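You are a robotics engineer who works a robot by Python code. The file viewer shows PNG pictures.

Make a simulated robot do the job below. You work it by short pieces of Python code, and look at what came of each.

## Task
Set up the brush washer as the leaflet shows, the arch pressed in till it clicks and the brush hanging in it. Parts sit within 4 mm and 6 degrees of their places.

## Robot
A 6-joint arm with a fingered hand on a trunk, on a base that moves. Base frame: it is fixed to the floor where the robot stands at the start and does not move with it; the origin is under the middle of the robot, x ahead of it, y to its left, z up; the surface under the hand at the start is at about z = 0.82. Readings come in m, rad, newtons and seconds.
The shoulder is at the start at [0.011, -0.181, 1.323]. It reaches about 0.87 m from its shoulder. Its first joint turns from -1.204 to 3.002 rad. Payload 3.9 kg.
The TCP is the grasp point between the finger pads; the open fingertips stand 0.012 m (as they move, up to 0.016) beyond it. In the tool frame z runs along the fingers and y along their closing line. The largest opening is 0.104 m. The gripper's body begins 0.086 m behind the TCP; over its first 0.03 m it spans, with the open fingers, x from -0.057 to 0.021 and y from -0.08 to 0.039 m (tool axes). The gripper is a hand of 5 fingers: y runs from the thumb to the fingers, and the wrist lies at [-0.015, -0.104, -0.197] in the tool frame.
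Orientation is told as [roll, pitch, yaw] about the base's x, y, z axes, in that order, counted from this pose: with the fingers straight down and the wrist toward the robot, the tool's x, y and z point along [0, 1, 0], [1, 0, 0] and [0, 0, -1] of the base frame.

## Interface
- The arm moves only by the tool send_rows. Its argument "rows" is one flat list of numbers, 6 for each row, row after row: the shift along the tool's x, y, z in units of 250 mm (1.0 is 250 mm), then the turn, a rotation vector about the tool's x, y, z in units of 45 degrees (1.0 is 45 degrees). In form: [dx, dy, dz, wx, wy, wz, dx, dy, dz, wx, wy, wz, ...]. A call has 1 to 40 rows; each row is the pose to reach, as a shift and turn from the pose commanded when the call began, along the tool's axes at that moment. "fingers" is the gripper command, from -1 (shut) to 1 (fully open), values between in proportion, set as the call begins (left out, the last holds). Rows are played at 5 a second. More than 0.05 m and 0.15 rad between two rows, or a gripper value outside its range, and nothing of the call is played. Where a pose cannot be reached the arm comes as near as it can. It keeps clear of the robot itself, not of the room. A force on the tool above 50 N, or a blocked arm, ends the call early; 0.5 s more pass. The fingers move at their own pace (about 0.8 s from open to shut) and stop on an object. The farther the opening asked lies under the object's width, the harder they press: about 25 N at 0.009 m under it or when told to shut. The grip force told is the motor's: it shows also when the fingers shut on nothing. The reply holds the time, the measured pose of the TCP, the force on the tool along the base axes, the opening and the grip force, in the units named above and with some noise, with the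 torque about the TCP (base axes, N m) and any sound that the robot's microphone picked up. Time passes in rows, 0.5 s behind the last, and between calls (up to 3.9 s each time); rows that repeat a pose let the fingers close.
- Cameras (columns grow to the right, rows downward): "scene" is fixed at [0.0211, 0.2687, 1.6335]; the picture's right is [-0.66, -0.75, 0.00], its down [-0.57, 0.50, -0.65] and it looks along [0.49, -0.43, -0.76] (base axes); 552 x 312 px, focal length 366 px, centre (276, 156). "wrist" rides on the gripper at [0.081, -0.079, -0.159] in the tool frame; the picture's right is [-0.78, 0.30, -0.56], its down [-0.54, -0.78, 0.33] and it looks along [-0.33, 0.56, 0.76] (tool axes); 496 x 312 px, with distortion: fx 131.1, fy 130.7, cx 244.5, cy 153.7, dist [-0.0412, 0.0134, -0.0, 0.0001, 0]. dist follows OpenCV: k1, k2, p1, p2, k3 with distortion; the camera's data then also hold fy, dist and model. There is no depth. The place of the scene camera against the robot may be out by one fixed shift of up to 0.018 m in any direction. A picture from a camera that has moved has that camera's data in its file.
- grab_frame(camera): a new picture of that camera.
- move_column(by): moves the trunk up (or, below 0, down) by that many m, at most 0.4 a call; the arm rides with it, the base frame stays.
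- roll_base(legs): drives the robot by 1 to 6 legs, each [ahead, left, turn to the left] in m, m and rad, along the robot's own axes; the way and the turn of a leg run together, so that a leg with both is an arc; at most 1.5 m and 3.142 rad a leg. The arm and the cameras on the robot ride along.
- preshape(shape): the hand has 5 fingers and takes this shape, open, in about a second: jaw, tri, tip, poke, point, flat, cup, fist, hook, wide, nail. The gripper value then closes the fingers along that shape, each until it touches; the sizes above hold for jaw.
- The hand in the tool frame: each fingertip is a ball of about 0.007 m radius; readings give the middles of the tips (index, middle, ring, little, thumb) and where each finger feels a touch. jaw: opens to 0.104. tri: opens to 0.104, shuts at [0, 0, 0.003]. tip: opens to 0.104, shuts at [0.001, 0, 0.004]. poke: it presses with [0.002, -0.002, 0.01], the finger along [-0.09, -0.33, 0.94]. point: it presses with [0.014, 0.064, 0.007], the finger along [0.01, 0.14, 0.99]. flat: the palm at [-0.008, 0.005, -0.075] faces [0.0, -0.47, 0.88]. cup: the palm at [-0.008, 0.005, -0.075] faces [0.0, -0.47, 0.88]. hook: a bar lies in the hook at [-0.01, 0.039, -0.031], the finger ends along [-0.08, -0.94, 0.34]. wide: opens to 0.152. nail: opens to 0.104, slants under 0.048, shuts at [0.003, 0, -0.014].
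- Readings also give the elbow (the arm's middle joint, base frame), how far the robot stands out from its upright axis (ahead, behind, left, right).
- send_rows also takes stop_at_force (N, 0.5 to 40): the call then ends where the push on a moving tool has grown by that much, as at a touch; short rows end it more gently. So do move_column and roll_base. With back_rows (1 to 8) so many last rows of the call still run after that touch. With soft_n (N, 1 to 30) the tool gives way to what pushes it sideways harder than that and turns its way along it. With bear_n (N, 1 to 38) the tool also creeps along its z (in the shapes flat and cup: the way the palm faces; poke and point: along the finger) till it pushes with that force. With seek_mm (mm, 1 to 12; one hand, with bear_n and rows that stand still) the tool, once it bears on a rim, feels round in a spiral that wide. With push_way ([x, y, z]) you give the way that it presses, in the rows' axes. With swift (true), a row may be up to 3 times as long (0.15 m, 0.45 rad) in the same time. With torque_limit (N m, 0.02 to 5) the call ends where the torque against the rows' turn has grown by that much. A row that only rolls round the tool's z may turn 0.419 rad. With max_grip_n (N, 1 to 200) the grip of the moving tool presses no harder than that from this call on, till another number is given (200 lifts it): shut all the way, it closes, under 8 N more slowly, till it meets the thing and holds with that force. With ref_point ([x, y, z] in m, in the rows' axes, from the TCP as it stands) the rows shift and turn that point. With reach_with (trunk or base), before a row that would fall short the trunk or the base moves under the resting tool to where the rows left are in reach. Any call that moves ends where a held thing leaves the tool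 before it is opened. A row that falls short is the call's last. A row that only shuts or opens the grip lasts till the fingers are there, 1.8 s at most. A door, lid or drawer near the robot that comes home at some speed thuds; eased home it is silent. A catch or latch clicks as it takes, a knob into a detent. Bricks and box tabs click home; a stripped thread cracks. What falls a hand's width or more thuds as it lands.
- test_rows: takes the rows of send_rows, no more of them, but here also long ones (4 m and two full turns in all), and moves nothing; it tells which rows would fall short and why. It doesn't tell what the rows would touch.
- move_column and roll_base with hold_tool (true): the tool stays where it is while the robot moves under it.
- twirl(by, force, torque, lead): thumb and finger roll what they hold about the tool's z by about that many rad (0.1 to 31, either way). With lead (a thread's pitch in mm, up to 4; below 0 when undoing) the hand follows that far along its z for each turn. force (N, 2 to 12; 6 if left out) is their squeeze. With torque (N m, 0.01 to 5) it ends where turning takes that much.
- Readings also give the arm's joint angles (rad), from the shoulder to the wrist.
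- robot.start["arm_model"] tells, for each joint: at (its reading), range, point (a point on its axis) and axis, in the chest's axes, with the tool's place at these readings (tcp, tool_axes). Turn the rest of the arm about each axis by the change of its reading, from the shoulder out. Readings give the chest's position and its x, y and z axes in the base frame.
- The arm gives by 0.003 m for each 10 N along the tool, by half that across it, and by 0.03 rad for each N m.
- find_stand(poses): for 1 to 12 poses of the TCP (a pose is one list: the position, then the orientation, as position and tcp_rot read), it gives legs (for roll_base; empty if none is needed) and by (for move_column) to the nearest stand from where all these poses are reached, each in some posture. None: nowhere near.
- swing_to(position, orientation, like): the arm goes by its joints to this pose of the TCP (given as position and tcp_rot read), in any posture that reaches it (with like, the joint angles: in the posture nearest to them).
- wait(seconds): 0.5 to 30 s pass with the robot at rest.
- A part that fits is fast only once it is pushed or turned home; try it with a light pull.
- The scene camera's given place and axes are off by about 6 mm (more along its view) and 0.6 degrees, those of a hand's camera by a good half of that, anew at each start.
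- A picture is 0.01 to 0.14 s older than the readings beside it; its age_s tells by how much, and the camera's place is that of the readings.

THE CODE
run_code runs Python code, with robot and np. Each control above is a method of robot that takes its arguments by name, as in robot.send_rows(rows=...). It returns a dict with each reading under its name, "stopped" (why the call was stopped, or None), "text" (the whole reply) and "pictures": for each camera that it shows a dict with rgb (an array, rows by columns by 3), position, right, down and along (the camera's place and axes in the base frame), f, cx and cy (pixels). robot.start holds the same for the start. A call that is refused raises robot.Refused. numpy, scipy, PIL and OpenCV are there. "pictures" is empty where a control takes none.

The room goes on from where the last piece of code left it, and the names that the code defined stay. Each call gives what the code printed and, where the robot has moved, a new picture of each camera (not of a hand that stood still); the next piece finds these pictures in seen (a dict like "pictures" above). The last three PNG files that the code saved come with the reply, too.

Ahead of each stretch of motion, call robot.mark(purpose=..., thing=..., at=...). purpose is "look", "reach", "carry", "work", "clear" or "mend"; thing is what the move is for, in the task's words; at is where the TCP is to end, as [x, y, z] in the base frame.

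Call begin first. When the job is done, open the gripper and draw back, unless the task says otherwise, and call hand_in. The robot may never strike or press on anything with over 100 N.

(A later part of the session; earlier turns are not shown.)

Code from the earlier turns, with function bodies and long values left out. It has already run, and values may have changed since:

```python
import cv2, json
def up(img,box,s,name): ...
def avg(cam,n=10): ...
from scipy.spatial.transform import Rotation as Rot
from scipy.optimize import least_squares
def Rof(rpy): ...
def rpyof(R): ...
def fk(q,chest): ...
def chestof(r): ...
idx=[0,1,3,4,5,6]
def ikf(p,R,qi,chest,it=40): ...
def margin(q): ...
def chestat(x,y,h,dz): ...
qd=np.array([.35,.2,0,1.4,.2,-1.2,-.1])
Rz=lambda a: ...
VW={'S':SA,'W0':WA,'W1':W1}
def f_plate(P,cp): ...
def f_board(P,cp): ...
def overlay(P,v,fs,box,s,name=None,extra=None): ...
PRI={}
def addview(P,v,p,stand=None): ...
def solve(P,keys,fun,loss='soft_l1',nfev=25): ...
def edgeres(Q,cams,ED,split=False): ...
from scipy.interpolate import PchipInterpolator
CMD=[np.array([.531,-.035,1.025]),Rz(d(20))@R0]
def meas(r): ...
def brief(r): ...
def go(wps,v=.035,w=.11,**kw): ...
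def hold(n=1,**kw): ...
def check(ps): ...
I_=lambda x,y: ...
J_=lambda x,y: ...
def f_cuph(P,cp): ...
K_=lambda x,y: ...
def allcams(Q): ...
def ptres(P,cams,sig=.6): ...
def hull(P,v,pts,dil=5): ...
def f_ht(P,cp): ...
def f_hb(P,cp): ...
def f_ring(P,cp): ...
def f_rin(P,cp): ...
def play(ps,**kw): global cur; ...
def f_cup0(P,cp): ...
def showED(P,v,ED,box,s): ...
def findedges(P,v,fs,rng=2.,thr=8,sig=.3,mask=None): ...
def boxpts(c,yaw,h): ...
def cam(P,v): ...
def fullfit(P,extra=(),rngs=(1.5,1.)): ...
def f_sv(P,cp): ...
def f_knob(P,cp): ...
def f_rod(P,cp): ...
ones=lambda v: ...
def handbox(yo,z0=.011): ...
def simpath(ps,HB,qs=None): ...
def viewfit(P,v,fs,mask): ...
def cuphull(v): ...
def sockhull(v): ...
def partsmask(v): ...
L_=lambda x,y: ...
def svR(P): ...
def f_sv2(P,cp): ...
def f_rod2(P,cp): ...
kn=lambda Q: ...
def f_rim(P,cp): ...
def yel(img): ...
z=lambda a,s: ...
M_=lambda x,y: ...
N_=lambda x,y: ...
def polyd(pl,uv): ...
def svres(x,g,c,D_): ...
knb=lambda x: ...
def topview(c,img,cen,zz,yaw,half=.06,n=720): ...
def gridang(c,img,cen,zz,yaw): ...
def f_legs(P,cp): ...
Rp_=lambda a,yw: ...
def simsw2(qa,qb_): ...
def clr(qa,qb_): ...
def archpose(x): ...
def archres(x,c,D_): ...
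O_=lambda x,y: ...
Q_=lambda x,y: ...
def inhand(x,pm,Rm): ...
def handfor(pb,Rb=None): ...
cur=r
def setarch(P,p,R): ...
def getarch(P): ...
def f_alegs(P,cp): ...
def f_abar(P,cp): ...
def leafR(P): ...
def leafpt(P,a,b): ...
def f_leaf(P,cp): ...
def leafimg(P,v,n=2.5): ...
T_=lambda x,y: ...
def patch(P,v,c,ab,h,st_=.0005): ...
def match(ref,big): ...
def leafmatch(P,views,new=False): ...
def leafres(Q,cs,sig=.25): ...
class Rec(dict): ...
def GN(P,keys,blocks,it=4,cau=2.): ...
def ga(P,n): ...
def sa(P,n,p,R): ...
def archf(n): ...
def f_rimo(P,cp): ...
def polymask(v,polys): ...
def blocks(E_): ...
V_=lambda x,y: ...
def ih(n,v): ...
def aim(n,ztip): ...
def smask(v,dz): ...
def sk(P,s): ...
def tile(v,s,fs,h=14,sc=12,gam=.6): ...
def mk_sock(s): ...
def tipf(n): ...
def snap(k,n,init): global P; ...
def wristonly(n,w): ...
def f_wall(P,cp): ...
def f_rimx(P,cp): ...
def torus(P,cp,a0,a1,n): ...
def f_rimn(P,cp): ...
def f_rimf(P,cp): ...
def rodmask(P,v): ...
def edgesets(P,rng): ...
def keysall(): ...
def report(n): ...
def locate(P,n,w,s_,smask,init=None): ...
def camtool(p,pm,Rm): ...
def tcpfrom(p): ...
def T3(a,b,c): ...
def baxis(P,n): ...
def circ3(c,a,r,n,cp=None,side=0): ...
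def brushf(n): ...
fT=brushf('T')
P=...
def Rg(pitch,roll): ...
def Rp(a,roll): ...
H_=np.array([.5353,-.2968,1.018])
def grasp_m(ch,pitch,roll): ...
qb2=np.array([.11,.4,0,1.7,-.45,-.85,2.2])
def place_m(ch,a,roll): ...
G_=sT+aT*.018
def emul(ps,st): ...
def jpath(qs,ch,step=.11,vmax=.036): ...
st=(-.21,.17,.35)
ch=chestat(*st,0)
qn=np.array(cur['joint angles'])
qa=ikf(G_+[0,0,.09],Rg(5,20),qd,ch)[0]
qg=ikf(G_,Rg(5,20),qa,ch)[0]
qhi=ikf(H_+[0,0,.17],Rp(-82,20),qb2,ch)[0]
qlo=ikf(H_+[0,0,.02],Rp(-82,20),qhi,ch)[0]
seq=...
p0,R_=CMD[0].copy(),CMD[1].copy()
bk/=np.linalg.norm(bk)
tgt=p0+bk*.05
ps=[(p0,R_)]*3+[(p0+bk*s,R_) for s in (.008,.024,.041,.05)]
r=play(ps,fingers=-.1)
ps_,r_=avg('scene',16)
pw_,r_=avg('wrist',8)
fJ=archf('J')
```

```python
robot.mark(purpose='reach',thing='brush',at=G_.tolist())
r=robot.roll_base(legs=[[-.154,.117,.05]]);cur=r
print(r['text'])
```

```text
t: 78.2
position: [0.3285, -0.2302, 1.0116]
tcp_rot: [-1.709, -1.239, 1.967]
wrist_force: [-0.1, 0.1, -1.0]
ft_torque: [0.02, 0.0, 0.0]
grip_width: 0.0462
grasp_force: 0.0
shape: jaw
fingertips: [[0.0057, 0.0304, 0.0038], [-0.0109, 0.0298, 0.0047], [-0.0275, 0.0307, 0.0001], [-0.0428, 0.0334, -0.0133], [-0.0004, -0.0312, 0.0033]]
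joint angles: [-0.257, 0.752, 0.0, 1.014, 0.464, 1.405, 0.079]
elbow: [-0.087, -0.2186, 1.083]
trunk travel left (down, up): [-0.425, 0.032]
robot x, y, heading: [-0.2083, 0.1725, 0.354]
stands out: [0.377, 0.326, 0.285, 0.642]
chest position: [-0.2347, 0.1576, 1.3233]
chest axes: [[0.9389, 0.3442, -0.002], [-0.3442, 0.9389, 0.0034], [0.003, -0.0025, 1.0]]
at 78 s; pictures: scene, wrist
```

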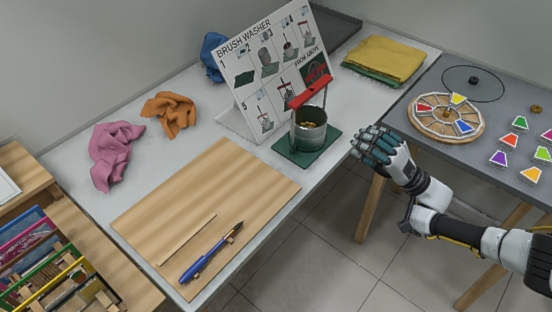

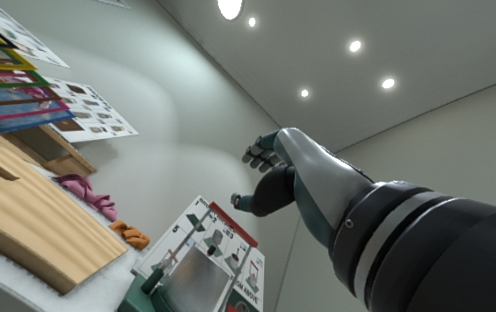

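```python
pw_,r_=avg('wrist',8)
P.update(o2x=0.,o2y=0.,o2h=0.);PRI.update(o2x=(0,.005),o2y=(0,.005),o2h=(0,.008))
addview(P,'W32',pw_,'o2')
def mavg(n=10):
    rs=[robot.grab_frame(camera='wrist') for i in range(n)]
    return np.mean([r['position'] for r in rs],0),Rot.from_matrix([Rof(r['tcp_rot']) for r in rs]).mean().as_matrix(),rs[-1]
try:
    pm,Rm,rr=mavg();print(pm,rpyof(Rm),rr['robot x, y, heading'])
except Exception as e:print(e,r_.keys())
M=Rz(.354-.3);pc=M@(CMD[0]-[-.0268,.1077,0])+[-.2083,.1725,0];print(pc,rpyof(M@CMD[1]))
CMD[:]=[pc,M@CMD[1]]
r=robot.preshape(shape='tri');cur=r;print(r['text'])
```

```text
'position' dict_keys(['stopped', 'text', 'taken', 'pictures'])
[ 0.3277 -0.2281  1.0133] [-1.7163 -1.2393  1.9748]
t: 79.1
position: [0.3289, -0.2311, 1.0114]
tcp_rot: [-1.709, -1.239, 1.967]
wrist_force: [-0.3, 0.4, -0.7]
ft_torque: [0.01, -0.03, -0.02]
grip_width: 0.0983
grasp_force: 0.0
shape: tri
fingertips: [[0.0092, 0.0582, 0.0028], [-0.009, 0.0578, 0.0046], [-0.0256, -0.0074, -0.05], [-0.037, -0.0079, -0.0569], [-0.0004, -0.0594, 0.0025]]
joint angles: [-0.253, 0.75, 0.0, 1.012, 0.464, 1.407, 0.08]
elbow: [-0.0845, -0.2175, 1.0816]
trunk travel left (down, up): [-0.425, 0.032]
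robot x, y, heading: [-0.2082, 0.1724, 0.354]
stands out: [0.377, 0.326, 0.284, 0.642]
chest position: [-0.2316, 0.1574, 1.3223]
chest axes: [[0.9388, 0.3444, -0.0028], [-0.3443, 0.9388, 0.0041], [0.0041, -0.0029, 1.0]]
at 79 s; pictures: scene, wrist
```

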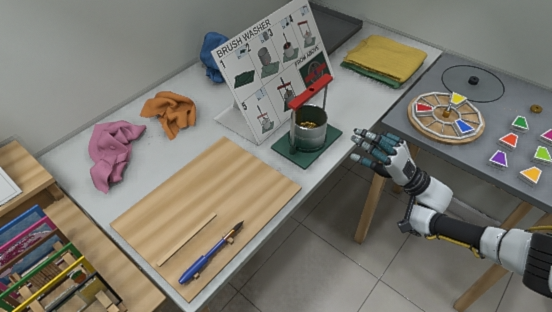

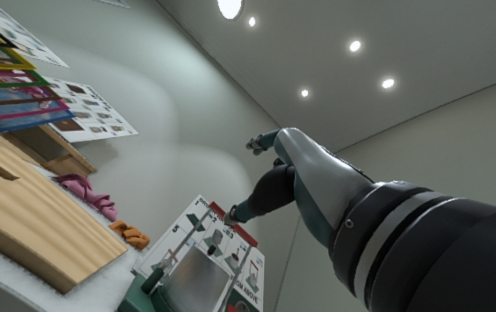

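```python
CMD[:]=[np.array([.3283,-.2295,1.0122]),Rof([-1.711,-1.239,1.969])]
ch=chestof(cur);qn=np.array(cur['joint angles'])
Rgr=Rg(3,20)
pre=G_+[0,0,.045]
qa=ikf(pre,Rgr,qd,ch)[0]
qa2=ikf(pre+[-.005,-.03,.05],Rgr,qa,ch)[0]
qm=(qn+qa2)/2
pm_,Rm_,_=fk(qm,ch);print(pm_,qm)
# raise the middle, keep its wrist joints
qm2=qm.copy()
for i in range(30):
    p_,R__,_=fk(qm2,ch);J=np.array([(fk(qm2+1e-5*np.eye(7)[k],ch)[0]-p_)/1e-5 for k in (0,1,3)]).T
    qm2[[0,1,3]]+=np.linalg.solve(J,np.array([.385,-.02,.99])-p_)*.5
print(qm2)
ps,qs=jpath([qn,qm2,qa2,qa],ch)
# blend away the model offset at both ends
e0=CMD[0]-fk(qn,ch)[0];dR=Rot.from_matrix(CMD[1]@fk(qn,ch)[1].T).as_rotvec();print(e0,dR)
n=len(ps);ps=[(p+e0*(1-(i+1)/n),Rot.from_rotvec(dR*(1-(i+1)/n)).as_matrix()@R) for i,(p,R) in enumerate(ps)]
HB=handbox(.07)
for (p,R),q in zip(ps,qs):
    W=p+HB@R.T;pts=fk(q,ch)[2]
    print(np.round(p,3),np.round(q[idx],2),'minz',round(W[:,2].min(),3),'dArch',round(np.min(np.linalg.norm(W[:,:2]-[.525,-.22],axis=1)),3),'wrist',np.round(pts[5],2))
check(ps)
```

```text
[0.4609 0.0006 0.8505] [ 0.1184  0.2955  0.      1.1986 -0.0509  0.0326  0.0856]
[-0.2847  0.6686  0.      1.789  -0.0509  0.0326  0.0856]
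[ 0.0008 -0.0026 -0.0035] [0.0009 0.0028 0.0006]
[ 0.338 -0.211  1.012] [-0.26  0.75  1.07  0.44  1.34  0.08] minz 0.909 dArch 0.166 wrist [ 0.16 -0.31  0.92]
[ 0.353 -0.174  1.011] [-0.26  0.75  1.17  0.39  1.2   0.08] minz 0.92 dArch 0.141 wrist [ 0.18 -0.28  0.93]
[ 0.366 -0.129  1.013] [-0.27  0.74  1.3   0.32  1.03  0.08] minz 0.934 dArch 0.126 wrist [ 0.19 -0.25  0.95]
[ 0.374 -0.09   1.016] [-0.28  0.74  1.42  0.26  0.86  0.08] minz 0.942 dArch 0.131 wrist [ 0.2  -0.22  0.97]
[ 0.378 -0.056  1.019] [-0.28  0.73  1.53  0.2   0.7   0.08] minz 0.946 dArch 0.145 wrist [ 0.2  -0.19  0.99]
[ 0.38  -0.031  1.021] [-0.28  0.72  1.62  0.14  0.55  0.08] minz 0.948 dArch 0.159 wrist [ 0.2  -0.17  1.01]
[ 0.381 -0.016  1.019] [-0.28  0.71  1.7   0.09  0.4   0.08] minz 0.949 dArch 0.17 wrist [ 0.2  -0.15  1.03]
[ 0.382 -0.01   1.013] [-0.28  0.69  1.75  0.03  0.25  0.08] minz 0.945 dArch 0.174 wrist [ 0.2  -0.13  1.04]
[ 0.384 -0.014  1.   ] [-0.28  0.68  1.78 -0.02  0.11  0.09] minz 0.935 dArch 0.172 wrist [ 0.19 -0.12  1.05]
[ 0.386 -0.028  0.98 ] [-0.28  0.66  1.79 -0.07 -0.02  0.09] minz 0.92 dArch 0.167 wrist [ 0.19 -0.12  1.05]
[ 0.391 -0.042  0.963] [-0.26  0.63  1.78 -0.12 -0.15  0.09] minz 0.907 dArch 0.162 wrist [ 0.19 -0.11  1.05]
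[ 0.397 -0.054  0.951] [-0.22  0.58  1.77 -0.16 -0.3   0.09] minz 0.898 dArch 0.157 wrist [ 0.2  -0.1   1.05]
[ 0.403 -0.061  0.941] [-0.16  0.51  1.76 -0.2  -0.44  0.09] minz 0.892 dArch 0.148 wrist [ 0.21 -0.08  1.05]
[ 0.409 -0.061  0.934] [-0.08  0.44  1.74 -0.24 -0.59  0.09] minz 0.887 dArch 0.146 wrist [ 0.22 -0.06  1.05]
[ 0.413 -0.051  0.93 ] [-0.    0.35  1.71 -0.29 -0.73  0.09] minz 0.886 dArch 0.15 wrist [ 0.23 -0.03  1.06]
[ 0.417 -0.033  0.927] [ 0.09  0.27  1.68 -0.32 -0.86  0.09] minz 0.887 dArch 0.159 wrist [ 0.25 -0.    1.07]
[ 0.419 -0.007  0.928] [ 0.18  0.18  1.64 -0.36 -0.99  0.09] minz 0.892 dArch 0.178 wrist [0.26 0.03 1.08]
[0.42  0.024 0.932] [ 0.26  0.1   1.6  -0.4  -1.1   0.09] minz 0.9 dArch 0.204 wrist [0.27 0.06 1.1 ]
[0.419 0.058 0.937] [ 0.34  0.02  1.56 -0.44 -1.19  0.09] minz 0.911 dArch 0.234 wrist [0.29 0.09 1.11]
[0.417 0.089 0.943] [ 0.4  -0.05  1.51 -0.48 -1.26  0.09] minz 0.921 dArch 0.264 wrist [0.29 0.12 1.13]
[0.413 0.116 0.946] [ 0.45 -0.11  1.46 -0.51 -1.32  0.09] minz 0.927 dArch 0.29 wrist [0.3  0.15 1.14]
[0.408 0.134 0.942] [ 0.48 -0.15  1.4  -0.55 -1.34  0.09] minz 0.921 dArch 0.309 wrist [0.3  0.17 1.14]
[0.406 0.146 0.927] [ 0.5  -0.17  1.33 -0.59 -1.31  0.12] minz 0.904 dArch 0.322 wrist [0.31 0.19 1.12]
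[0.41  0.161 0.903] [ 0.5  -0.19  1.23 -0.62 -1.23  0.18] minz 0.88 dArch 0.336 wrist [0.31 0.2  1.1 ]
[0.411 0.168 0.889] [ 0.5  -0.19  1.18 -0.64 -1.19  0.22] minz 0.867 dArch 0.343 wrist [0.31 0.21 1.09]
every row is in reach
fingertips at the last pose, as now bent (base frame): [[0.468, 0.182, 0.88], [0.471, 0.165, 0.885], [0.408, 0.159, 0.945], [0.409, 0.151, 0.955], [0.354, 0.157, 0.89]]
at 79 s; pictures: scene, wrist
```

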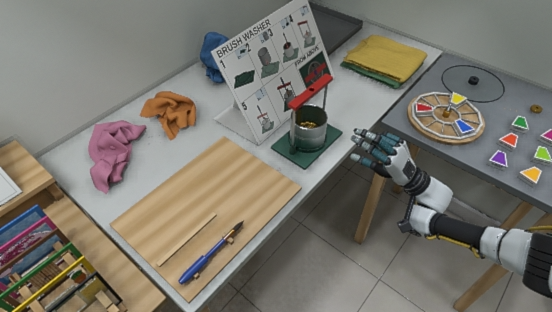

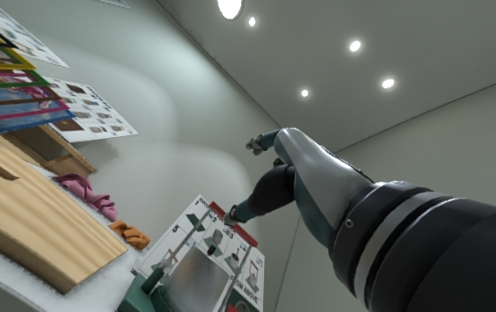

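```python
def mixpath(q_0,q_1,pts,ts,ch,wend=1.,v=.036,w=.11,wstart=0.):
    C=PchipInterpolator(ts,pts) if len(ts)<3 else __import__('scipy.interpolate',fromlist=['x']).CubicSpline(ts,pts,bc_type='natural')
    q=np.array(q_0,float);Q=[];T=np.linspace(0,1,201)
    for t in T:
        s=np.clip((t-wstart)/(wend-wstart),0,1);q[4:]=q_0[4:]+(q_1[4:]-q_0[4:])*s
        for i in range(6):
            p_=fk(q,ch)[0];J=np.array([(fk(q+1e-5*np.eye(7)[k],ch)[0]-p_)/1e-5 for k in (0,1,3)]).T
            e=C(t)-p_;q[[0,1,3]]+=np.linalg.solve(J,e)
            if np.linalg.norm(e)<1e-5:break
        Q.append(q.copy())
    F=[fk(q,ch)[:2] for q in Q]
    L=np.r_[0,np.cumsum([max(np.linalg.norm(y[0]-x[0])/v,Rot.from_matrix(x[1].T@y[1]).magnitude()/w) for x,y in zip(F,F[1:])])]
    n=int(np.ceil(L[-1]+1.5));sp=np.minimum(np.minimum((np.arange(n)+1)/2.5,(n-np.arange(n))/2.5),1);tt=np.cumsum(sp)/sp.sum()*L[-1]
    qs=[np.array([np.interp(t,L,np.array(Q)[:,k]) for k in range(7)]) for t in tt]
    return [fk(q,ch)[:2] for q in qs],qs
p_0=fk(qn,ch)[0]
ps,qs=mixpath(qn,qa,[p_0,[.372,-.03,1.0],[.403,.13,.945],pre],[0,.45,.83,1],ch,wend=.92)
n=len(ps);ps=[(p+e0*(1-(i+1)/n),Rot.from_rotvec(dR*(1-(i+1)/n)).as_matrix()@R) for i,(p,R) in enumerate(ps)]
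for (p,R),q in zip(ps,qs):
    W=p+HB@R.T;pts=fk(q,ch)[2]
    print(np.round(p,3),np.round(q[idx],2),'minz',round(W[:,2].min(),3),'dArch',round(np.min(np.linalg.norm(W[:,:2]-[.525,-.22],axis=1)),3),np.round(R[:,2],2))
check(ps)
```

```text
rch 0.602 [0.57 0.3  0.77]
[0.02  0.351 1.875] [147.98 143.83   4.91   0.2    0.79   0.11] minz 1.699 dArch 0.675 [0.68 0.51 0.53]
[0.083 0.603 1.623] [147.61 143.41   5.05   0.2    0.79   0.11] minz 1.489 dArch 0.813 [0.68 0.72 0.14]
[-0.014  0.726  1.267] [147.23 142.99   5.2    0.2    0.79   0.11] minz 1.207 dArch 0.952 [ 0.47  0.82 -0.34]
[-0.293  0.66   0.974] [146.86 142.57   5.35   0.2    0.79   0.11] minz 0.92 dArch 1.069 [ 0.04  0.71 -0.71]
[-0.032  0.683  1.128] [147.13 142.82   5.1    0.2    0.79   0.11] minz 1.076 dArch 0.939 [ 0.48  0.71 -0.51]
[0.168 0.513 1.517] [147.62 143.29   4.71   0.2    0.79   0.11] minz 1.407 dArch 0.723 [ 0.87  0.49 -0.02]
[0.119 0.213 1.717] [148.11 143.77   4.33   0.2    0.79   0.11] minz 1.576 dArch 0.514 [0.94 0.21 0.25]
[0.034 0.014 1.674] [148.6  144.24   3.94   0.2    0.78   0.11] minz 1.556 dArch 0.486 [0.92 0.21 0.33]
[-0.004 -0.003  1.555] [149.09 144.71   3.55   0.2    0.78   0.11] minz 1.425 dArch 0.517 [0.76 0.5  0.42]
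[-0.032  0.085  1.447] [149.58 145.19   3.17   0.2    0.78   0.11] minz 1.31 dArch 0.573 [0.38 0.82 0.42]
[-0.014  0.168  1.339] [150.07 145.66   2.78   0.2    0.78   0.11] minz 1.211 dArch 0.531 [0.06 0.99 0.14]
[0.115 0.191 1.316] [150.56 146.13   2.39   0.2    0.78   0.11] minz 1.244 dArch 0.443 [ 0.21  0.95 -0.21]
[0.238 0.137 1.508] [151.05 146.61   2.01   0.2    0.78   0.11] minz 1.464 dArch 0.366 [ 0.67  0.74 -0.09]
[0.1   0.026 1.826] [151.54 147.08   1.62   0.2    0.78   0.11] minz 1.702 dArch 0.442 [0.77 0.36 0.52]
[-0.344 -0.044  1.945] [152.03 147.55   1.24   0.2    0.78   0.11] minz 1.789 dArch 0.826 [ 0.17 -0.    0.99]
[-0.773  0.063  1.693] [152.52 148.03   0.85   0.2    0.78   0.11] minz 1.53 dArch 1.192 [-0.65 -0.07  0.75]
[-0.843  0.368  1.328] [153.01 148.5    0.46   0.2    0.78   0.11] minz 1.218 dArch 1.336 [-0.95  0.27  0.12]
[-0.597  0.684  1.266] [153.5  148.97   0.08   0.2    0.78   0.11] minz 1.18 dArch 1.27 [-0.62  0.76 -0.16]
[-0.386  0.749  1.568] [153.99 149.44  -0.31   0.2    0.78   0.11] minz 1.441 dArch 1.172 [-0.19  0.96  0.18]
[-0.409  0.482  1.892] [154.48 149.92  -0.7    0.2    0.78   0.11] minz 1.718 dArch 1.028 [-0.06  0.7   0.71]
[-0.519  0.066  1.943] [154.97 150.39  -1.08   0.2    0.78   0.11] minz 1.772 dArch 0.971 [-0.13  0.24  0.96]
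[-0.513 -0.239  1.789] [155.46 150.86  -1.47   0.2    0.78   0.11] minz 1.64 dArch 0.924 [-0.19 -0.04  0.98]
[-0.422 -0.317  1.652] [155.95 151.34  -1.85   0.2    0.78   0.11] minz 1.49 dArch 0.829 [-0.34 -0.01  0.94]
[-0.394 -0.219  1.57 ] [156.43 151.81  -2.24   0.2    0.78   0.11] minz 1.39 dArch 0.778 [-0.67  0.23  0.71]
[-0.403 -0.051  1.438] [156.92 152.28  -2.63   0.2    0.77   0.11] minz 1.316 dArch 0.79 [-0.83  0.54  0.12]
[-0.297  0.108  1.293] [157.41 152.76  -3.01   0.2    0.77   0.11] minz 1.264 dArch 0.701 [-0.42  0.78 -0.47]
[-0.092  0.186  1.319] [157.9  153.23  -3.4    0.2    0.77   0.11] minz 1.254 dArch 0.622 [ 0.4   0.8  -0.45]
[-0.023  0.143  1.54 ] [158.39 153.7   -3.79   0.2    0.77   0.11] minz 1.437 dArch 0.617 [0.84 0.48 0.24]
[-0.005  0.13   1.507] [158.44 153.89  -3.71   0.19   0.77   0.11] minz 1.407 dArch 0.602 [0.92 0.34 0.21]
[0.015 0.111 1.466] [158.47 154.07  -3.62   0.19   0.77   0.11] minz 1.373 dArch 0.579 [0.97 0.18 0.16]
[0.031 0.084 1.426] [158.5  154.25  -3.53   0.19   0.77   0.11] minz 1.339 dArch 0.556 [0.99 0.   0.1 ]
[0.04  0.052 1.387] [158.53 154.43  -3.43   0.19   0.77   0.11] minz 1.306 dArch 0.537 [ 0.98 -0.18  0.05]
[0.043 0.019 1.348] [158.57 154.61  -3.34   0.19   0.77   0.11] minz 1.274 dArch 0.525 [ 0.93 -0.35 -0.  ]
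[ 0.038 -0.013  1.309] [158.6  154.79  -3.25   0.19   0.77   0.11] minz 1.235 dArch 0.509 [ 0.85 -0.52 -0.06]
[ 0.027 -0.041  1.27 ] [158.63 154.97  -3.16   0.19   0.77   0.11] minz 1.195 dArch 0.495 [ 0.74 -0.66 -0.13]
[ 0.012 -0.062  1.23 ] [158.66 155.15  -3.07   0.19   0.77   0.11] minz 1.155 dArch 0.493 [ 0.61 -0.77 -0.21]
[-0.004 -0.074  1.189] [158.69 155.33  -2.98   0.19   0.77   0.11] minz 1.115 dArch 0.499 [ 0.46 -0.84 -0.29]
[-0.02  -0.076  1.149] [158.73 155.51  -2.88   0.19   0.77   0.11] minz 1.077 dArch 0.506 [ 0.3  -0.87 -0.38]
[-0.031 -0.069  1.11 ] [158.76 155.69  -2.79   0.19   0.77   0.11] minz 1.04 dArch 0.511 [ 0.15 -0.86 -0.48]
[-0.036 -0.054  1.074] [158.79 155.87  -2.7    0.19   0.77   0.11] minz 1.007 dArch 0.514 [ 0.02 -0.81 -0.58]
[-0.032 -0.032  1.041] [158.82 156.05  -2.61   0.19   0.76   0.11] minz 0.979 dArch 0.512 [-0.09 -0.73 -0.68]
[-0.017 -0.008  1.013] [158.85 156.23  -2.52   0.19   0.76   0.11] minz 0.958 dArch 0.502 [-0.17 -0.61 -0.77]
[0.009 0.017 0.991] [158.88 156.41  -2.43   0.19   0.76   0.11] minz 0.944 dArch 0.485 [-0.21 -0.48 -0.85]
[0.045 0.038 0.976] [158.92 156.59  -2.34   0.19   0.76   0.11] minz 0.937 dArch 0.46 [-0.21 -0.33 -0.92]
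[0.089 0.052 0.969] [158.95 156.77  -2.24   0.19   0.76   0.11] minz 0.939 dArch 0.421 [-0.18 -0.19 -0.97]
[0.139 0.055 0.968] [158.98 156.95  -2.15   0.19   0.76   0.11] minz 0.948 dArch 0.377 [-0.11 -0.05 -0.99]
[0.192 0.045 0.973] [159.01 157.13  -2.06   0.19   0.76   0.11] minz 0.957 dArch 0.328 [-0.02  0.06 -1.  ]
[0.243 0.021 0.982] [159.04 157.31  -1.97   0.19   0.76   0.11] minz 0.957 dArch 0.28 [ 0.09  0.15 -0.99]
[ 0.288 -0.018  0.994] [159.08 157.49  -1.88   0.19   0.76   0.11] minz 0.958 dArch 0.226 [ 0.22  0.2  -0.96]
[ 0.324 -0.07   1.005] [159.11 157.67  -1.79   0.19   0.76   0.11] minz 0.96 dArch 0.177 [ 0.34  0.22 -0.91]
[ 0.346 -0.133  1.012] [159.14 157.85  -1.69   0.19   0.76   0.11] minz 0.961 dArch 0.126 [ 0.46  0.2  -0.87]
[ 0.354 -0.115  1.009] [159.13 157.81  -1.67   0.15   0.67   0.12] minz 0.961 dArch 0.131 [ 0.4   0.24 -0.88]
[ 0.358 -0.096  1.007] [159.15 157.8   -1.65   0.1    0.55   0.13] minz 0.964 dArch 0.136 [ 0.33  0.3  -0.9 ]
[ 0.362 -0.078  1.005] [159.15 157.77  -1.62   0.05   0.43   0.13] minz 0.966 dArch 0.137 [ 0.25  0.33 -0.91]
[ 0.365 -0.062  1.004] [159.14 157.72  -1.58   0.01   0.33   0.14] minz 0.969 dArch 0.138 [ 0.16  0.33 -0.93]
[ 0.369 -0.046  1.002] [159.13 157.67  -1.55  -0.03   0.23   0.14] minz 0.972 dArch 0.13 [ 0.09  0.32 -0.94]
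[ 0.372 -0.031  1.   ] [159.12 157.62  -1.51  -0.07   0.14   0.15] minz 0.97 dArch 0.129 [ 0.01  0.28 -0.96]
[ 0.375 -0.017  0.998] [159.1  157.56  -1.47  -0.11   0.06   0.15] minz 0.968 dArch 0.136 [-0.06  0.24 -0.97]
[ 0.378 -0.003  0.996] [159.08 157.5   -1.42  -0.14  -0.03   0.16] minz 0.966 dArch 0.151 [-0.12  0.18 -0.98]
[0.38  0.011 0.993] [159.06 157.44  -1.37  -0.18  -0.11   0.16] minz 0.964 dArch 0.171 [-0.17  0.11 -0.98]
[0.383 0.025 0.991] [159.03 157.37  -1.32  -0.21  -0.19   0.16] minz 0.962 dArch 0.196 [-0.22  0.03 -0.97]
[0.386 0.039 0.988] [159.   157.31  -1.27  -0.25  -0.28   0.17] minz 0.958 dArch 0.222 [-0.26 -0.06 -0.96]
[0.388 0.053 0.984] [158.96 157.25  -1.2   -0.29  -0.36   0.17] minz 0.95 dArch 0.238 [-0.29 -0.15 -0.95]
[0.391 0.068 0.98 ] [158.92 157.19  -1.13  -0.33  -0.46   0.18] minz 0.94 dArch 0.254 [-0.32 -0.24 -0.92]
[0.394 0.082 0.974] [158.87 157.13  -1.05  -0.37  -0.55   0.18] minz 0.93 dArch 0.27 [-0.33 -0.33 -0.88]
[0.397 0.097 0.967] [158.81 157.07  -0.95  -0.41  -0.66   0.19] minz 0.918 dArch 0.284 [-0.34 -0.43 -0.84]
[0.4   0.113 0.958] [158.73 157.01  -0.83  -0.46  -0.78   0.2 ] minz 0.905 dArch 0.298 [-0.34 -0.52 -0.78]
[0.403 0.13  0.945] [158.62 156.96  -0.66  -0.53  -0.93   0.2 ] minz 0.888 dArch 0.314 [-0.34 -0.61 -0.72]
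[0.406 0.147 0.925] [158.45 156.92  -0.38  -0.61  -1.12   0.21] minz 0.865 dArch 0.331 [-0.34 -0.68 -0.65]
[0.41  0.161 0.902] [158.3  156.9   -0.15  -0.64  -1.19   0.22] minz 0.843 dArch 0.344 [-0.33 -0.68 -0.66]
[0.411 0.168 0.889] [158.24 156.9   -0.06  -0.64  -1.19   0.22] minz 0.832 dArch 0.35 [-0.31 -0.66 -0.68]
Traceback (most recent call last):
  File "code99", line 23, in <module>
    check(ps)
    ~~~~~^^^^
  File "code17", line 30, in check
    def check(ps):print(robot.test_rows(rows=torows(ps))['text'])
                        ~~~~~~~~~~~~~~~^^^^^^^^^^^^^^^^^
Refused: rows must be a list of 6 to 240 entries
at 79 s; pictures: none, as the robot has not moved
```

```python
from scipy.interpolate import BSpline
def optpath(q_0,q_1,ch,pen,K=4,N=25,wq=.12,wr=.2,v=.036,w=.11,init=None):
    q_0=np.array(q_0,float);q_1=np.array(q_1,float)
    kn=np.r_[[0]*3,np.linspace(0,1,K),[1]*3];nc=len(kn)-4
    gre=np.array([kn[i+1:i+4].mean() for i in range(nc)])
    C0=q_0+np.outer(gre,q_1-q_0)
    Bm=lambda T:BSpline(kn,np.eye(nc),3)(T)
    B=Bm(np.linspace(0,1,N))
    def Cof(x):
        C=C0.copy();C[1:-1][:,idx]+=x.reshape(-1,6);return C
    def res(x):
        Q=B@Cof(x);F=[fk(q,ch)[:2] for q in Q];Pp=np.array([f[0] for f in F])
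        dr=np.array([cv2.Rodrigues(b[1]@a[1].T)[0].ravel() for a,b in zip(F,F[1:])])
        return np.r_[np.diff(Pp,axis=0).ravel(),4*np.diff(Pp,2,axis=0).ravel(),wr*dr.ravel(),wq*np.diff(Q,axis=0).ravel(),np.concatenate([pen(t,p,R,q) for t,(p,R),q in zip(np.linspace(0,1,N),F,Q)])]
    s=least_squares(res,np.zeros((nc-2)*6) if init is None else init,max_nfev=40)
    Q=Bm(np.linspace(0,1,201))@Cof(s.x);F=[fk(q,ch)[:2] for q in Q]
    L=np.r_[0,np.cumsum([max(np.linalg.norm(y[0]-x[0])/v,Rot.from_matrix(x[1].T@y[1]).magnitude()/w,np.abs(b-a).max()/.17) for x,y,a,b in zip(F,F[1:],Q,Q[1:])])]
    n=int(np.ceil(L[-1]+1.5));sp=np.minimum(np.minimum((np.arange(n)+1)/2.5,(n-np.arange(n))/2.5),1);tt=np.cumsum(sp)/sp.sum()*L[-1]
    qs=[np.array([np.interp(t,L,Q[:,k]) for k in range(7)]) for t in tt]
    return [fk(q,ch)[:2] for q in qs],qs
def pen1(t,p,R,q):
    W=p+HB@R.T
    zmin=.905 if t<.8 else .905-(t-.8)/.2*.04
    return np.array([2*max(0,zmin-W[:,2].min()),2*max(0,.11-np.min(np.linalg.norm(W[:,:2]-[.525,-.22],axis=1))),.5*max(0,.18-margin(q))])
ps,qs=optpath(qn,qa,ch,pen1,K=5)
n=len(ps);ps=[(p+e0*(1-(i+1)/n),Rot.from_rotvec(dR*(1-(i+1)/n)).as_matrix()@R) for i,(p,R) in enumerate(ps)]
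for (p,R),q in list(zip(ps,qs))[:40]:
    W=p+HB@R.T
    print(np.round(p,3),np.round(q[idx],2),'minz',round(W[:,2].min(),3),'dArch',round(np.min(np.linalg.norm(W[:,:2]-[.525,-.22],axis=1)),3),np.round(R[:,2],2))
check(ps)
```

```text
[ 0.336 -0.218  1.009] [-0.26  0.75  1.05  0.45  1.35  0.07] minz 0.906 dArch 0.171 [0.96 0.27 0.01]
[ 0.35  -0.194  1.003] [-0.26  0.74  1.13  0.42  1.22  0.06] minz 0.911 dArch 0.15 [ 0.96  0.28 -0.06]
[ 0.368 -0.164  0.996] [-0.26  0.73  1.22  0.39  1.06  0.06] minz 0.919 dArch 0.128 [ 0.95  0.29 -0.15]
[ 0.384 -0.136  0.989] [-0.25  0.72  1.3   0.35  0.89  0.06] minz 0.914 dArch 0.116 [ 0.93  0.28 -0.24]
[ 0.397 -0.11   0.983] [-0.23  0.7   1.38  0.31  0.72  0.06] minz 0.91 dArch 0.114 [ 0.91  0.27 -0.32]
[ 0.408 -0.086  0.979] [-0.21  0.67  1.45  0.27  0.56  0.07] minz 0.907 dArch 0.117 [ 0.88  0.25 -0.4 ]
[ 0.418 -0.063  0.975] [-0.18  0.64  1.51  0.23  0.39  0.08] minz 0.905 dArch 0.125 [ 0.86  0.22 -0.47]
[ 0.425 -0.042  0.972] [-0.15  0.59  1.57  0.18  0.22  0.09] minz 0.904 dArch 0.137 [ 0.83  0.18 -0.53]
[ 0.431 -0.022  0.969] [-0.11  0.53  1.62  0.13  0.05  0.1 ] minz 0.903 dArch 0.151 [ 0.79  0.14 -0.59]
[ 0.435 -0.003  0.966] [-0.06  0.46  1.66  0.06 -0.11  0.1 ] minz 0.903 dArch 0.167 [ 0.76  0.08 -0.65]
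[0.438 0.016 0.964] [-0.01  0.38  1.69 -0.01 -0.28  0.09] minz 0.903 dArch 0.185 [ 0.71  0.02 -0.7 ]
[0.44  0.035 0.96 ] [ 0.05  0.28  1.7  -0.1  -0.45  0.09] minz 0.904 dArch 0.206 [ 0.66 -0.04 -0.75]
[0.439 0.054 0.956] [ 0.11  0.18  1.7  -0.19 -0.6   0.08] minz 0.904 dArch 0.227 [ 0.59 -0.09 -0.8 ]
[0.437 0.072 0.951] [ 0.17  0.1   1.67 -0.27 -0.74  0.08] minz 0.903 dArch 0.247 [ 0.51 -0.14 -0.85]
[0.434 0.09  0.943] [ 0.23  0.02  1.62 -0.35 -0.86  0.08] minz 0.901 dArch 0.265 [ 0.42 -0.18 -0.89]
[0.43  0.108 0.933] [ 0.29 -0.05  1.55 -0.42 -0.96  0.09] minz 0.897 dArch 0.283 [ 0.32 -0.22 -0.92]
[0.425 0.126 0.921] [ 0.36 -0.1   1.46 -0.5  -1.05  0.11] minz 0.892 dArch 0.302 [ 0.22 -0.26 -0.94]
[0.419 0.144 0.907] [ 0.42 -0.15  1.35 -0.56 -1.12  0.15] minz 0.885 dArch 0.321 [ 0.12 -0.3  -0.95]
[0.414 0.16  0.896] [ 0.48 -0.18  1.24 -0.61 -1.17  0.19] minz 0.876 dArch 0.335 [ 0.04 -0.33 -0.94]
[0.411 0.168 0.889] [ 0.5  -0.19  1.18 -0.64 -1.19  0.22] minz 0.867 dArch 0.343 [ 0.   -0.35 -0.94]
every row is in reach
fingertips at the last pose, as now bent (base frame): [[0.468, 0.182, 0.88], [0.471, 0.165, 0.885], [0.408, 0.159, 0.945], [0.409, 0.151, 0.955], [0.354, 0.157, 0.89]]
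at 79 s; pictures: scene, wrist
```

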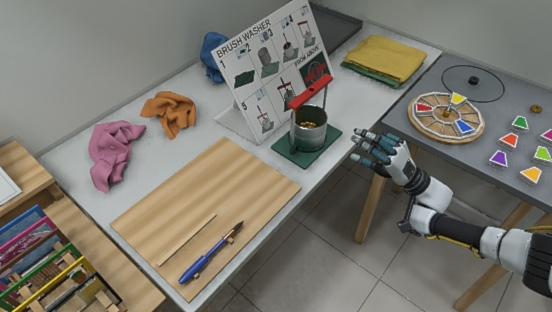

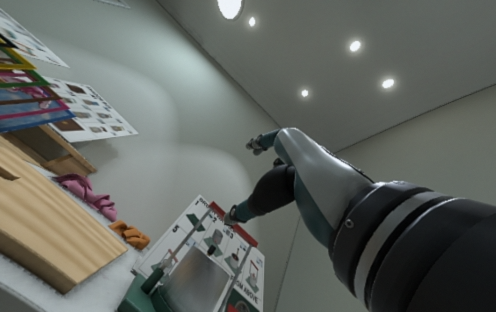

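```python
robot.mark(purpose='reach',thing='brush',at=G_.tolist())
r=play(ps,fingers=-.12)
print(CMD[0],rpyof(CMD[1]))
pw_,r_=avg('wrist',10);ps_,r_=avg('scene',12)
addview(P,'W33',pw_,'o2');VW['S33']=ps_
overlay(P,'W33',fT,(130,60,370,260),4,'a.png');overlay(P,'S33',fT,(150,150,290,300),6,'c.png');
```

```text
{'stopped': None, 't': 83.6, 'position': [0.4105, 0.1674, 0.8883], 'tcp_rot': [-0.346, 0.054, 0.144], 'wrist_force': [-0.4, -0.7, -0.4], 'ft_torque': [-0.01, -0.02, 0.0], 'grip_width': 0.0447, 'grasp_force': 0.1, 'joint angles': [0.496, -0.195, 0.0, 1.194, -0.637, -1.194, 0.215]}
fingertips: [[0.0086, 0.0301, 0.0036], [-0.0089, 0.0303, 0.004], [-0.0249, -0.0079, -0.0548], [-0.0364, -0.0079, -0.0619], [-0.0004, -0.0312, 0.003]]
joints allow a turn about the tool's z of: [1.222, -1.571]
[0.4112 0.1679 0.8894] [-0.3491  0.0524  0.1484]
at 84 s; pictures: scene, wrist, a.png, c.png
```

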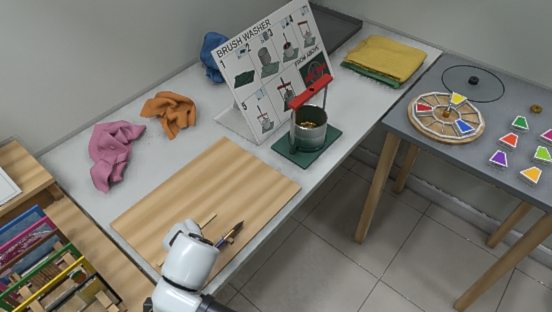

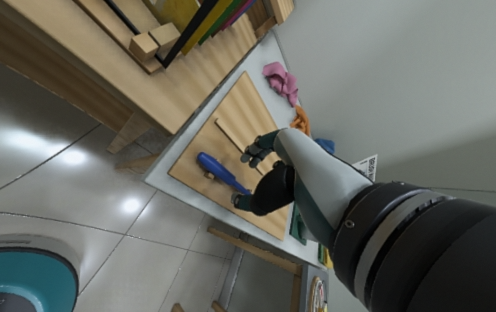

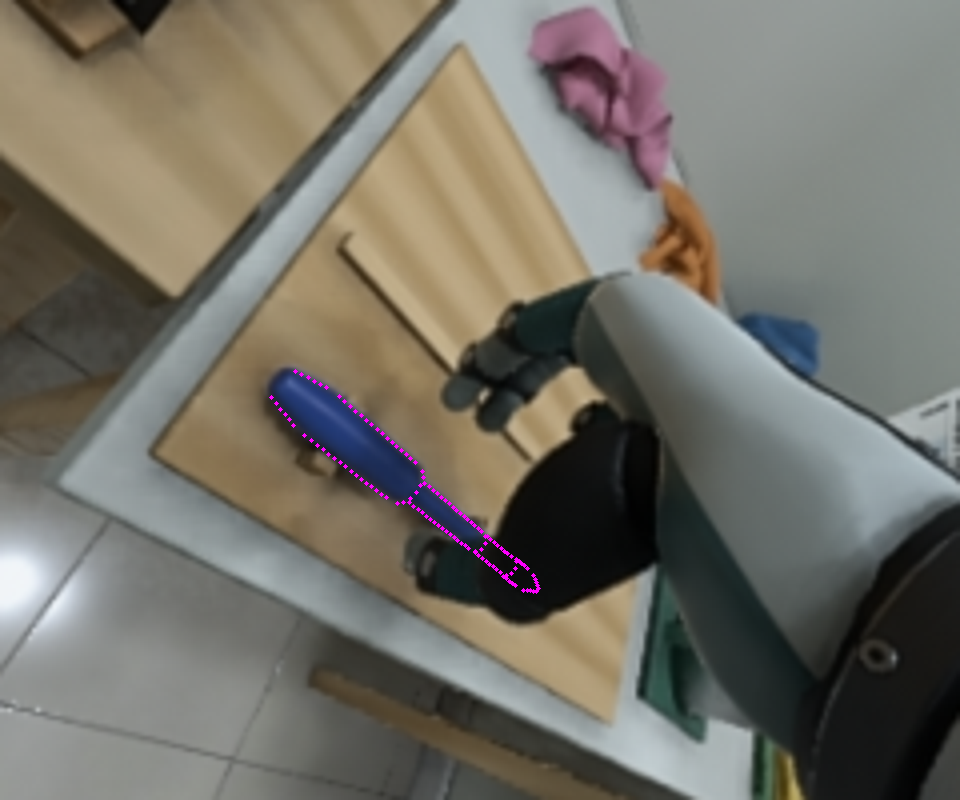

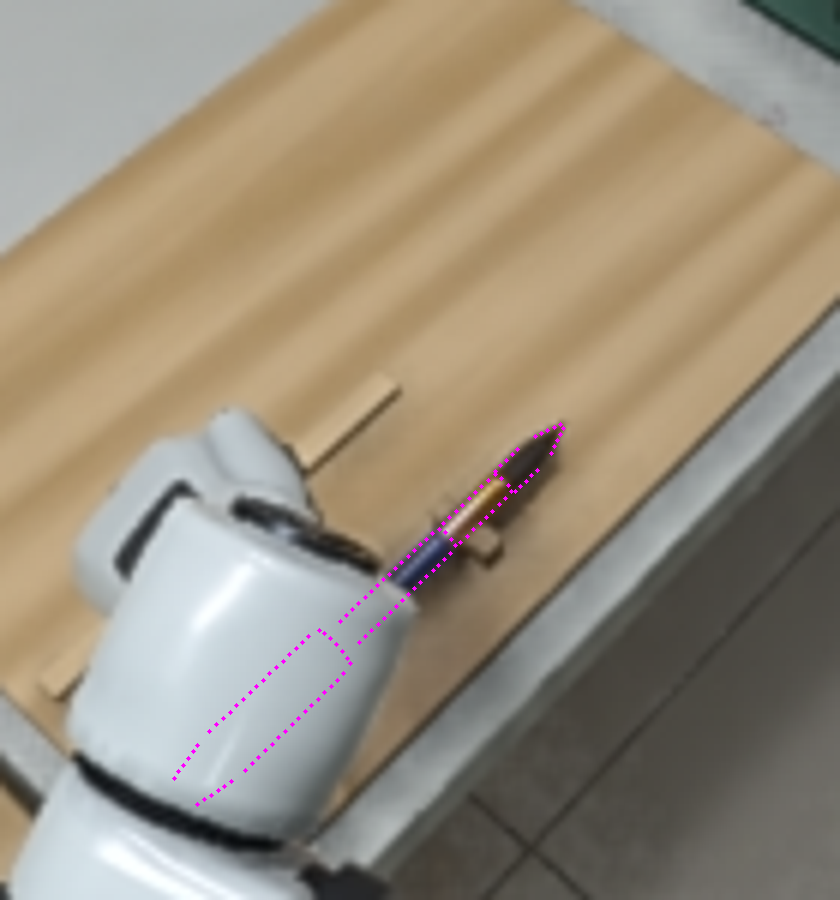

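```python
def polymask(v,polys):
    m=ones(v)
    for pl in polys:cv2.fillPoly(m,[np.array(pl,np.int32)],0)
    return m
hm=polymask('W33',[[(238,160),(245,143),(282,124),(315,140),(378,178),(496,190),(496,312),(335,312),(322,250),(292,218),(290,205),(262,218),(248,214),(228,208),(228,191),(248,190),(258,172),(245,170)]])
for it in range(3):
    ED33=findedges(P,'W33',[fT[i] for i in (0,1,2,6)],rng=1.5,thr=8,mask=hm)+findedges(P,'W33',[f_board],rng=2.,thr=6,mask=hm)
    ED32=findedges(P,'W32',list(fJ),rng=1.5,thr=8,mask=hm)+findedges(P,'W32',[f_board,f_plate],rng=1.5,thr=6,mask=hm)
    keys=['o2x','o2y','o2h']+['W33_%d'%i for i in range(6)]+['W32_%d'%i for i in range(6)]
    P,c_,sd=solve(P,keys,lambda Q:edgeres(Q,{v:cam(Q,v) for v in('W32','W33')},ED33+ED32))
    print(round(c_),sum(len(e[3]) for e in ED33),sum(len(e[3]) for e in ED32),{k:round(float(P[k]),4) for k in keys})
def w2r(p):  # room (model) -> robot-reported frame
    return Rz(-P['o2h'])@(np.array(p)-[P['o2x'],P['o2y'],0])
print(w2r(G_)-G_,w2r(H_)-H_)
overlay(P,'W33',fT+[f_board],(130,60,370,260),4,'a.png');overlay(P,'W32',list(fJ)+[f_board,f_plate],(0,130,280,312),4,'c.png');
```

```text
110 151 195 {'o2x': -0.0002, 'o2y': -0.0, 'o2h': 0.0006, 'W33_0': -0.0001, 'W33_1': 0.0002, 'W33_2': 0.0006, 'W33_3': 0.0015, 'W33_4': -0.0002, 'W33_5': -0.0016, 'W32_0': -0.0, 'W32_1': -0.0008, 'W32_2': 0.0002, 'W32_3': -0.0014, 'W32_4': -0.0042, 'W32_5': -0.0011}
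110 152 211 {'o2x': -0.0003, 'o2y': -0.0001, 'o2h': 0.0006, 'W33_0': -0.0001, 'W33_1': 0.0002, 'W33_2': 0.0006, 'W33_3': 0.0016, 'W33_4': -0.0002, 'W33_5': -0.0016, 'W32_0': 0.0, 'W32_1': -0.0007, 'W32_2': 0.0002, 'W32_3': -0.0011, 'W32_4': -0.0047, 'W32_5': -0.0012}
105 152 209 {'o2x': -0.0003, 'o2y': -0.0001, 'o2h': 0.0006, 'W33_0': -0.0001, 'W33_1': 0.0002, 'W33_2': 0.0006, 'W33_3': 0.0016, 'W33_4': -0.0002, 'W33_5': -0.0016, 'W32_0': 0.0, 'W32_1': -0.0006, 'W32_2': 0.0002, 'W32_3': -0.0011, 'W32_4': -0.0047, 'W32_5': -0.0012}
[ 0.0004 -0.0002 -0.    ] [ 0.0001 -0.0003 -0.    ]
at 84 s; pictures: a.png, c.png
```

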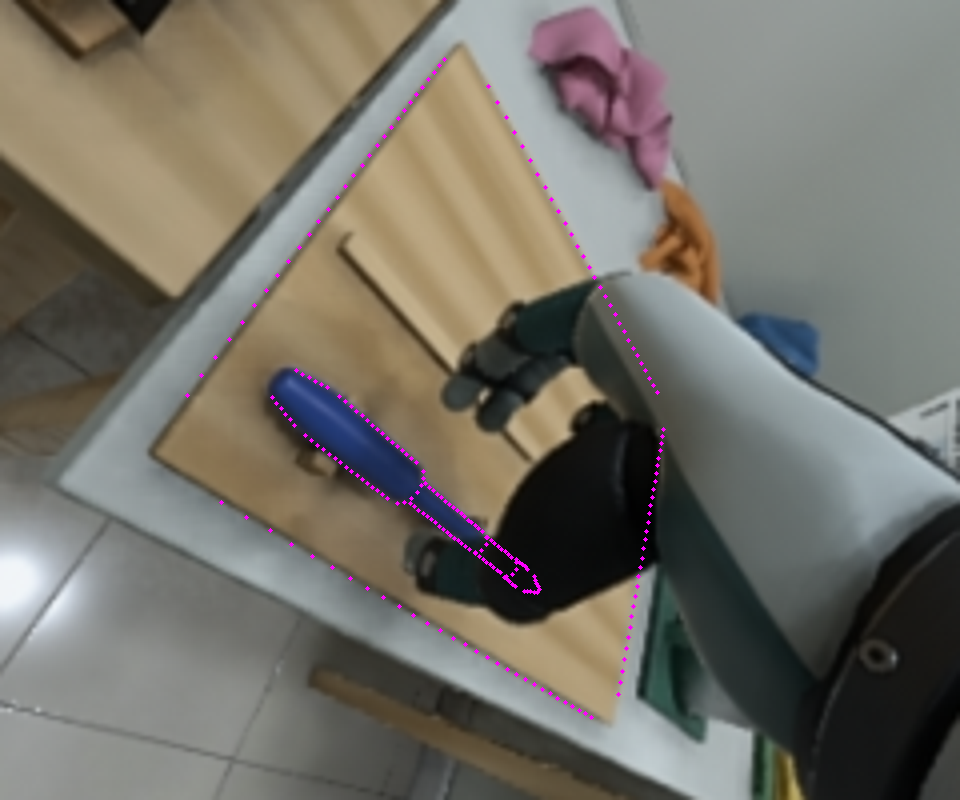

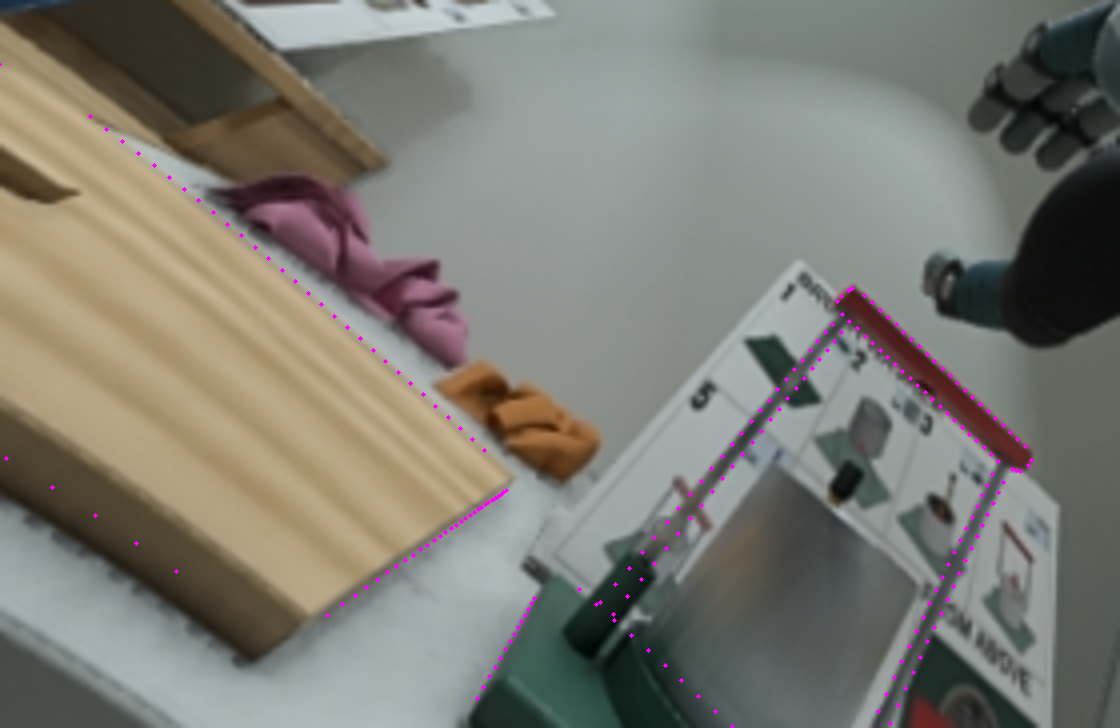

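```python
sT,aT=baxis(P,'T');sT=sT.copy();sT[2]=.8447;aT[2]=0;aT/=np.linalg.norm(aT)
Gp=w2r(sT+aT*.0183)-Rgr@np.array([0,-.0003,.0028])
print(Gp,CMD[0]-meas(cur)[0])
robot.mark(purpose='reach',thing='brush',at=Gp.tolist())
r=go([(Gp,Rgr)],v=.02,stop_at_force=5)
pw_,r_=avg('wrist',10);addview(P,'W34',pw_,'o2')
overlay(P,'W34',fT,(170,100,330,240),6,'a.png');up(pw_['rgb'],(170,100,330,240),6,'b.png')
pm,Rm=meas(r)
for t in r['fingertips']:
    w=pm+Rm@t-w2r(sT);print(np.round([w@aT,w@np.cross(aT,[0,0,1]),w[2]],4))
```

```text
[0.4118 0.169  0.8473] [0.0007 0.0005 0.0011]
{'stopped': None, 't': 86.4, 'position': [0.4131, 0.168, 0.8468], 'tcp_rot': [-0.345, 0.051, 0.148], 'wrist_force': [-0.8, 1.1, 2.2], 'ft_torque': [0.04, -0.04, 0.01], 'grip_width': 0.0449, 'grasp_force': 0.1, 'joint angles': [0.496, -0.18, 0.0, 1.051, -0.66, -1.073, 0.305]}
fingertips: [[0.0083, 0.0283, 0.0032], [-0.0089, 0.0303, 0.004], [-0.0249, -0.0079, -0.0548], [-0.0364, -0.0079, -0.0619], [-0.0004, -0.0312, 0.003]]
touch: [[0.013, 0.0308, 0.012], -, -, -, -]
joints allow a turn about the tool's z of: [0.873, -1.396]
[ 0.0248  0.0296 -0.0052]
[ 0.0083  0.0318 -0.0002]
[ 0.0132 -0.0032  0.0624]
[ 0.0047 -0.0027  0.073 ]
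[ 0.0167 -0.0297  0.001 ]
at 86 s; pictures: scene, wrist, a.png, b.png
```

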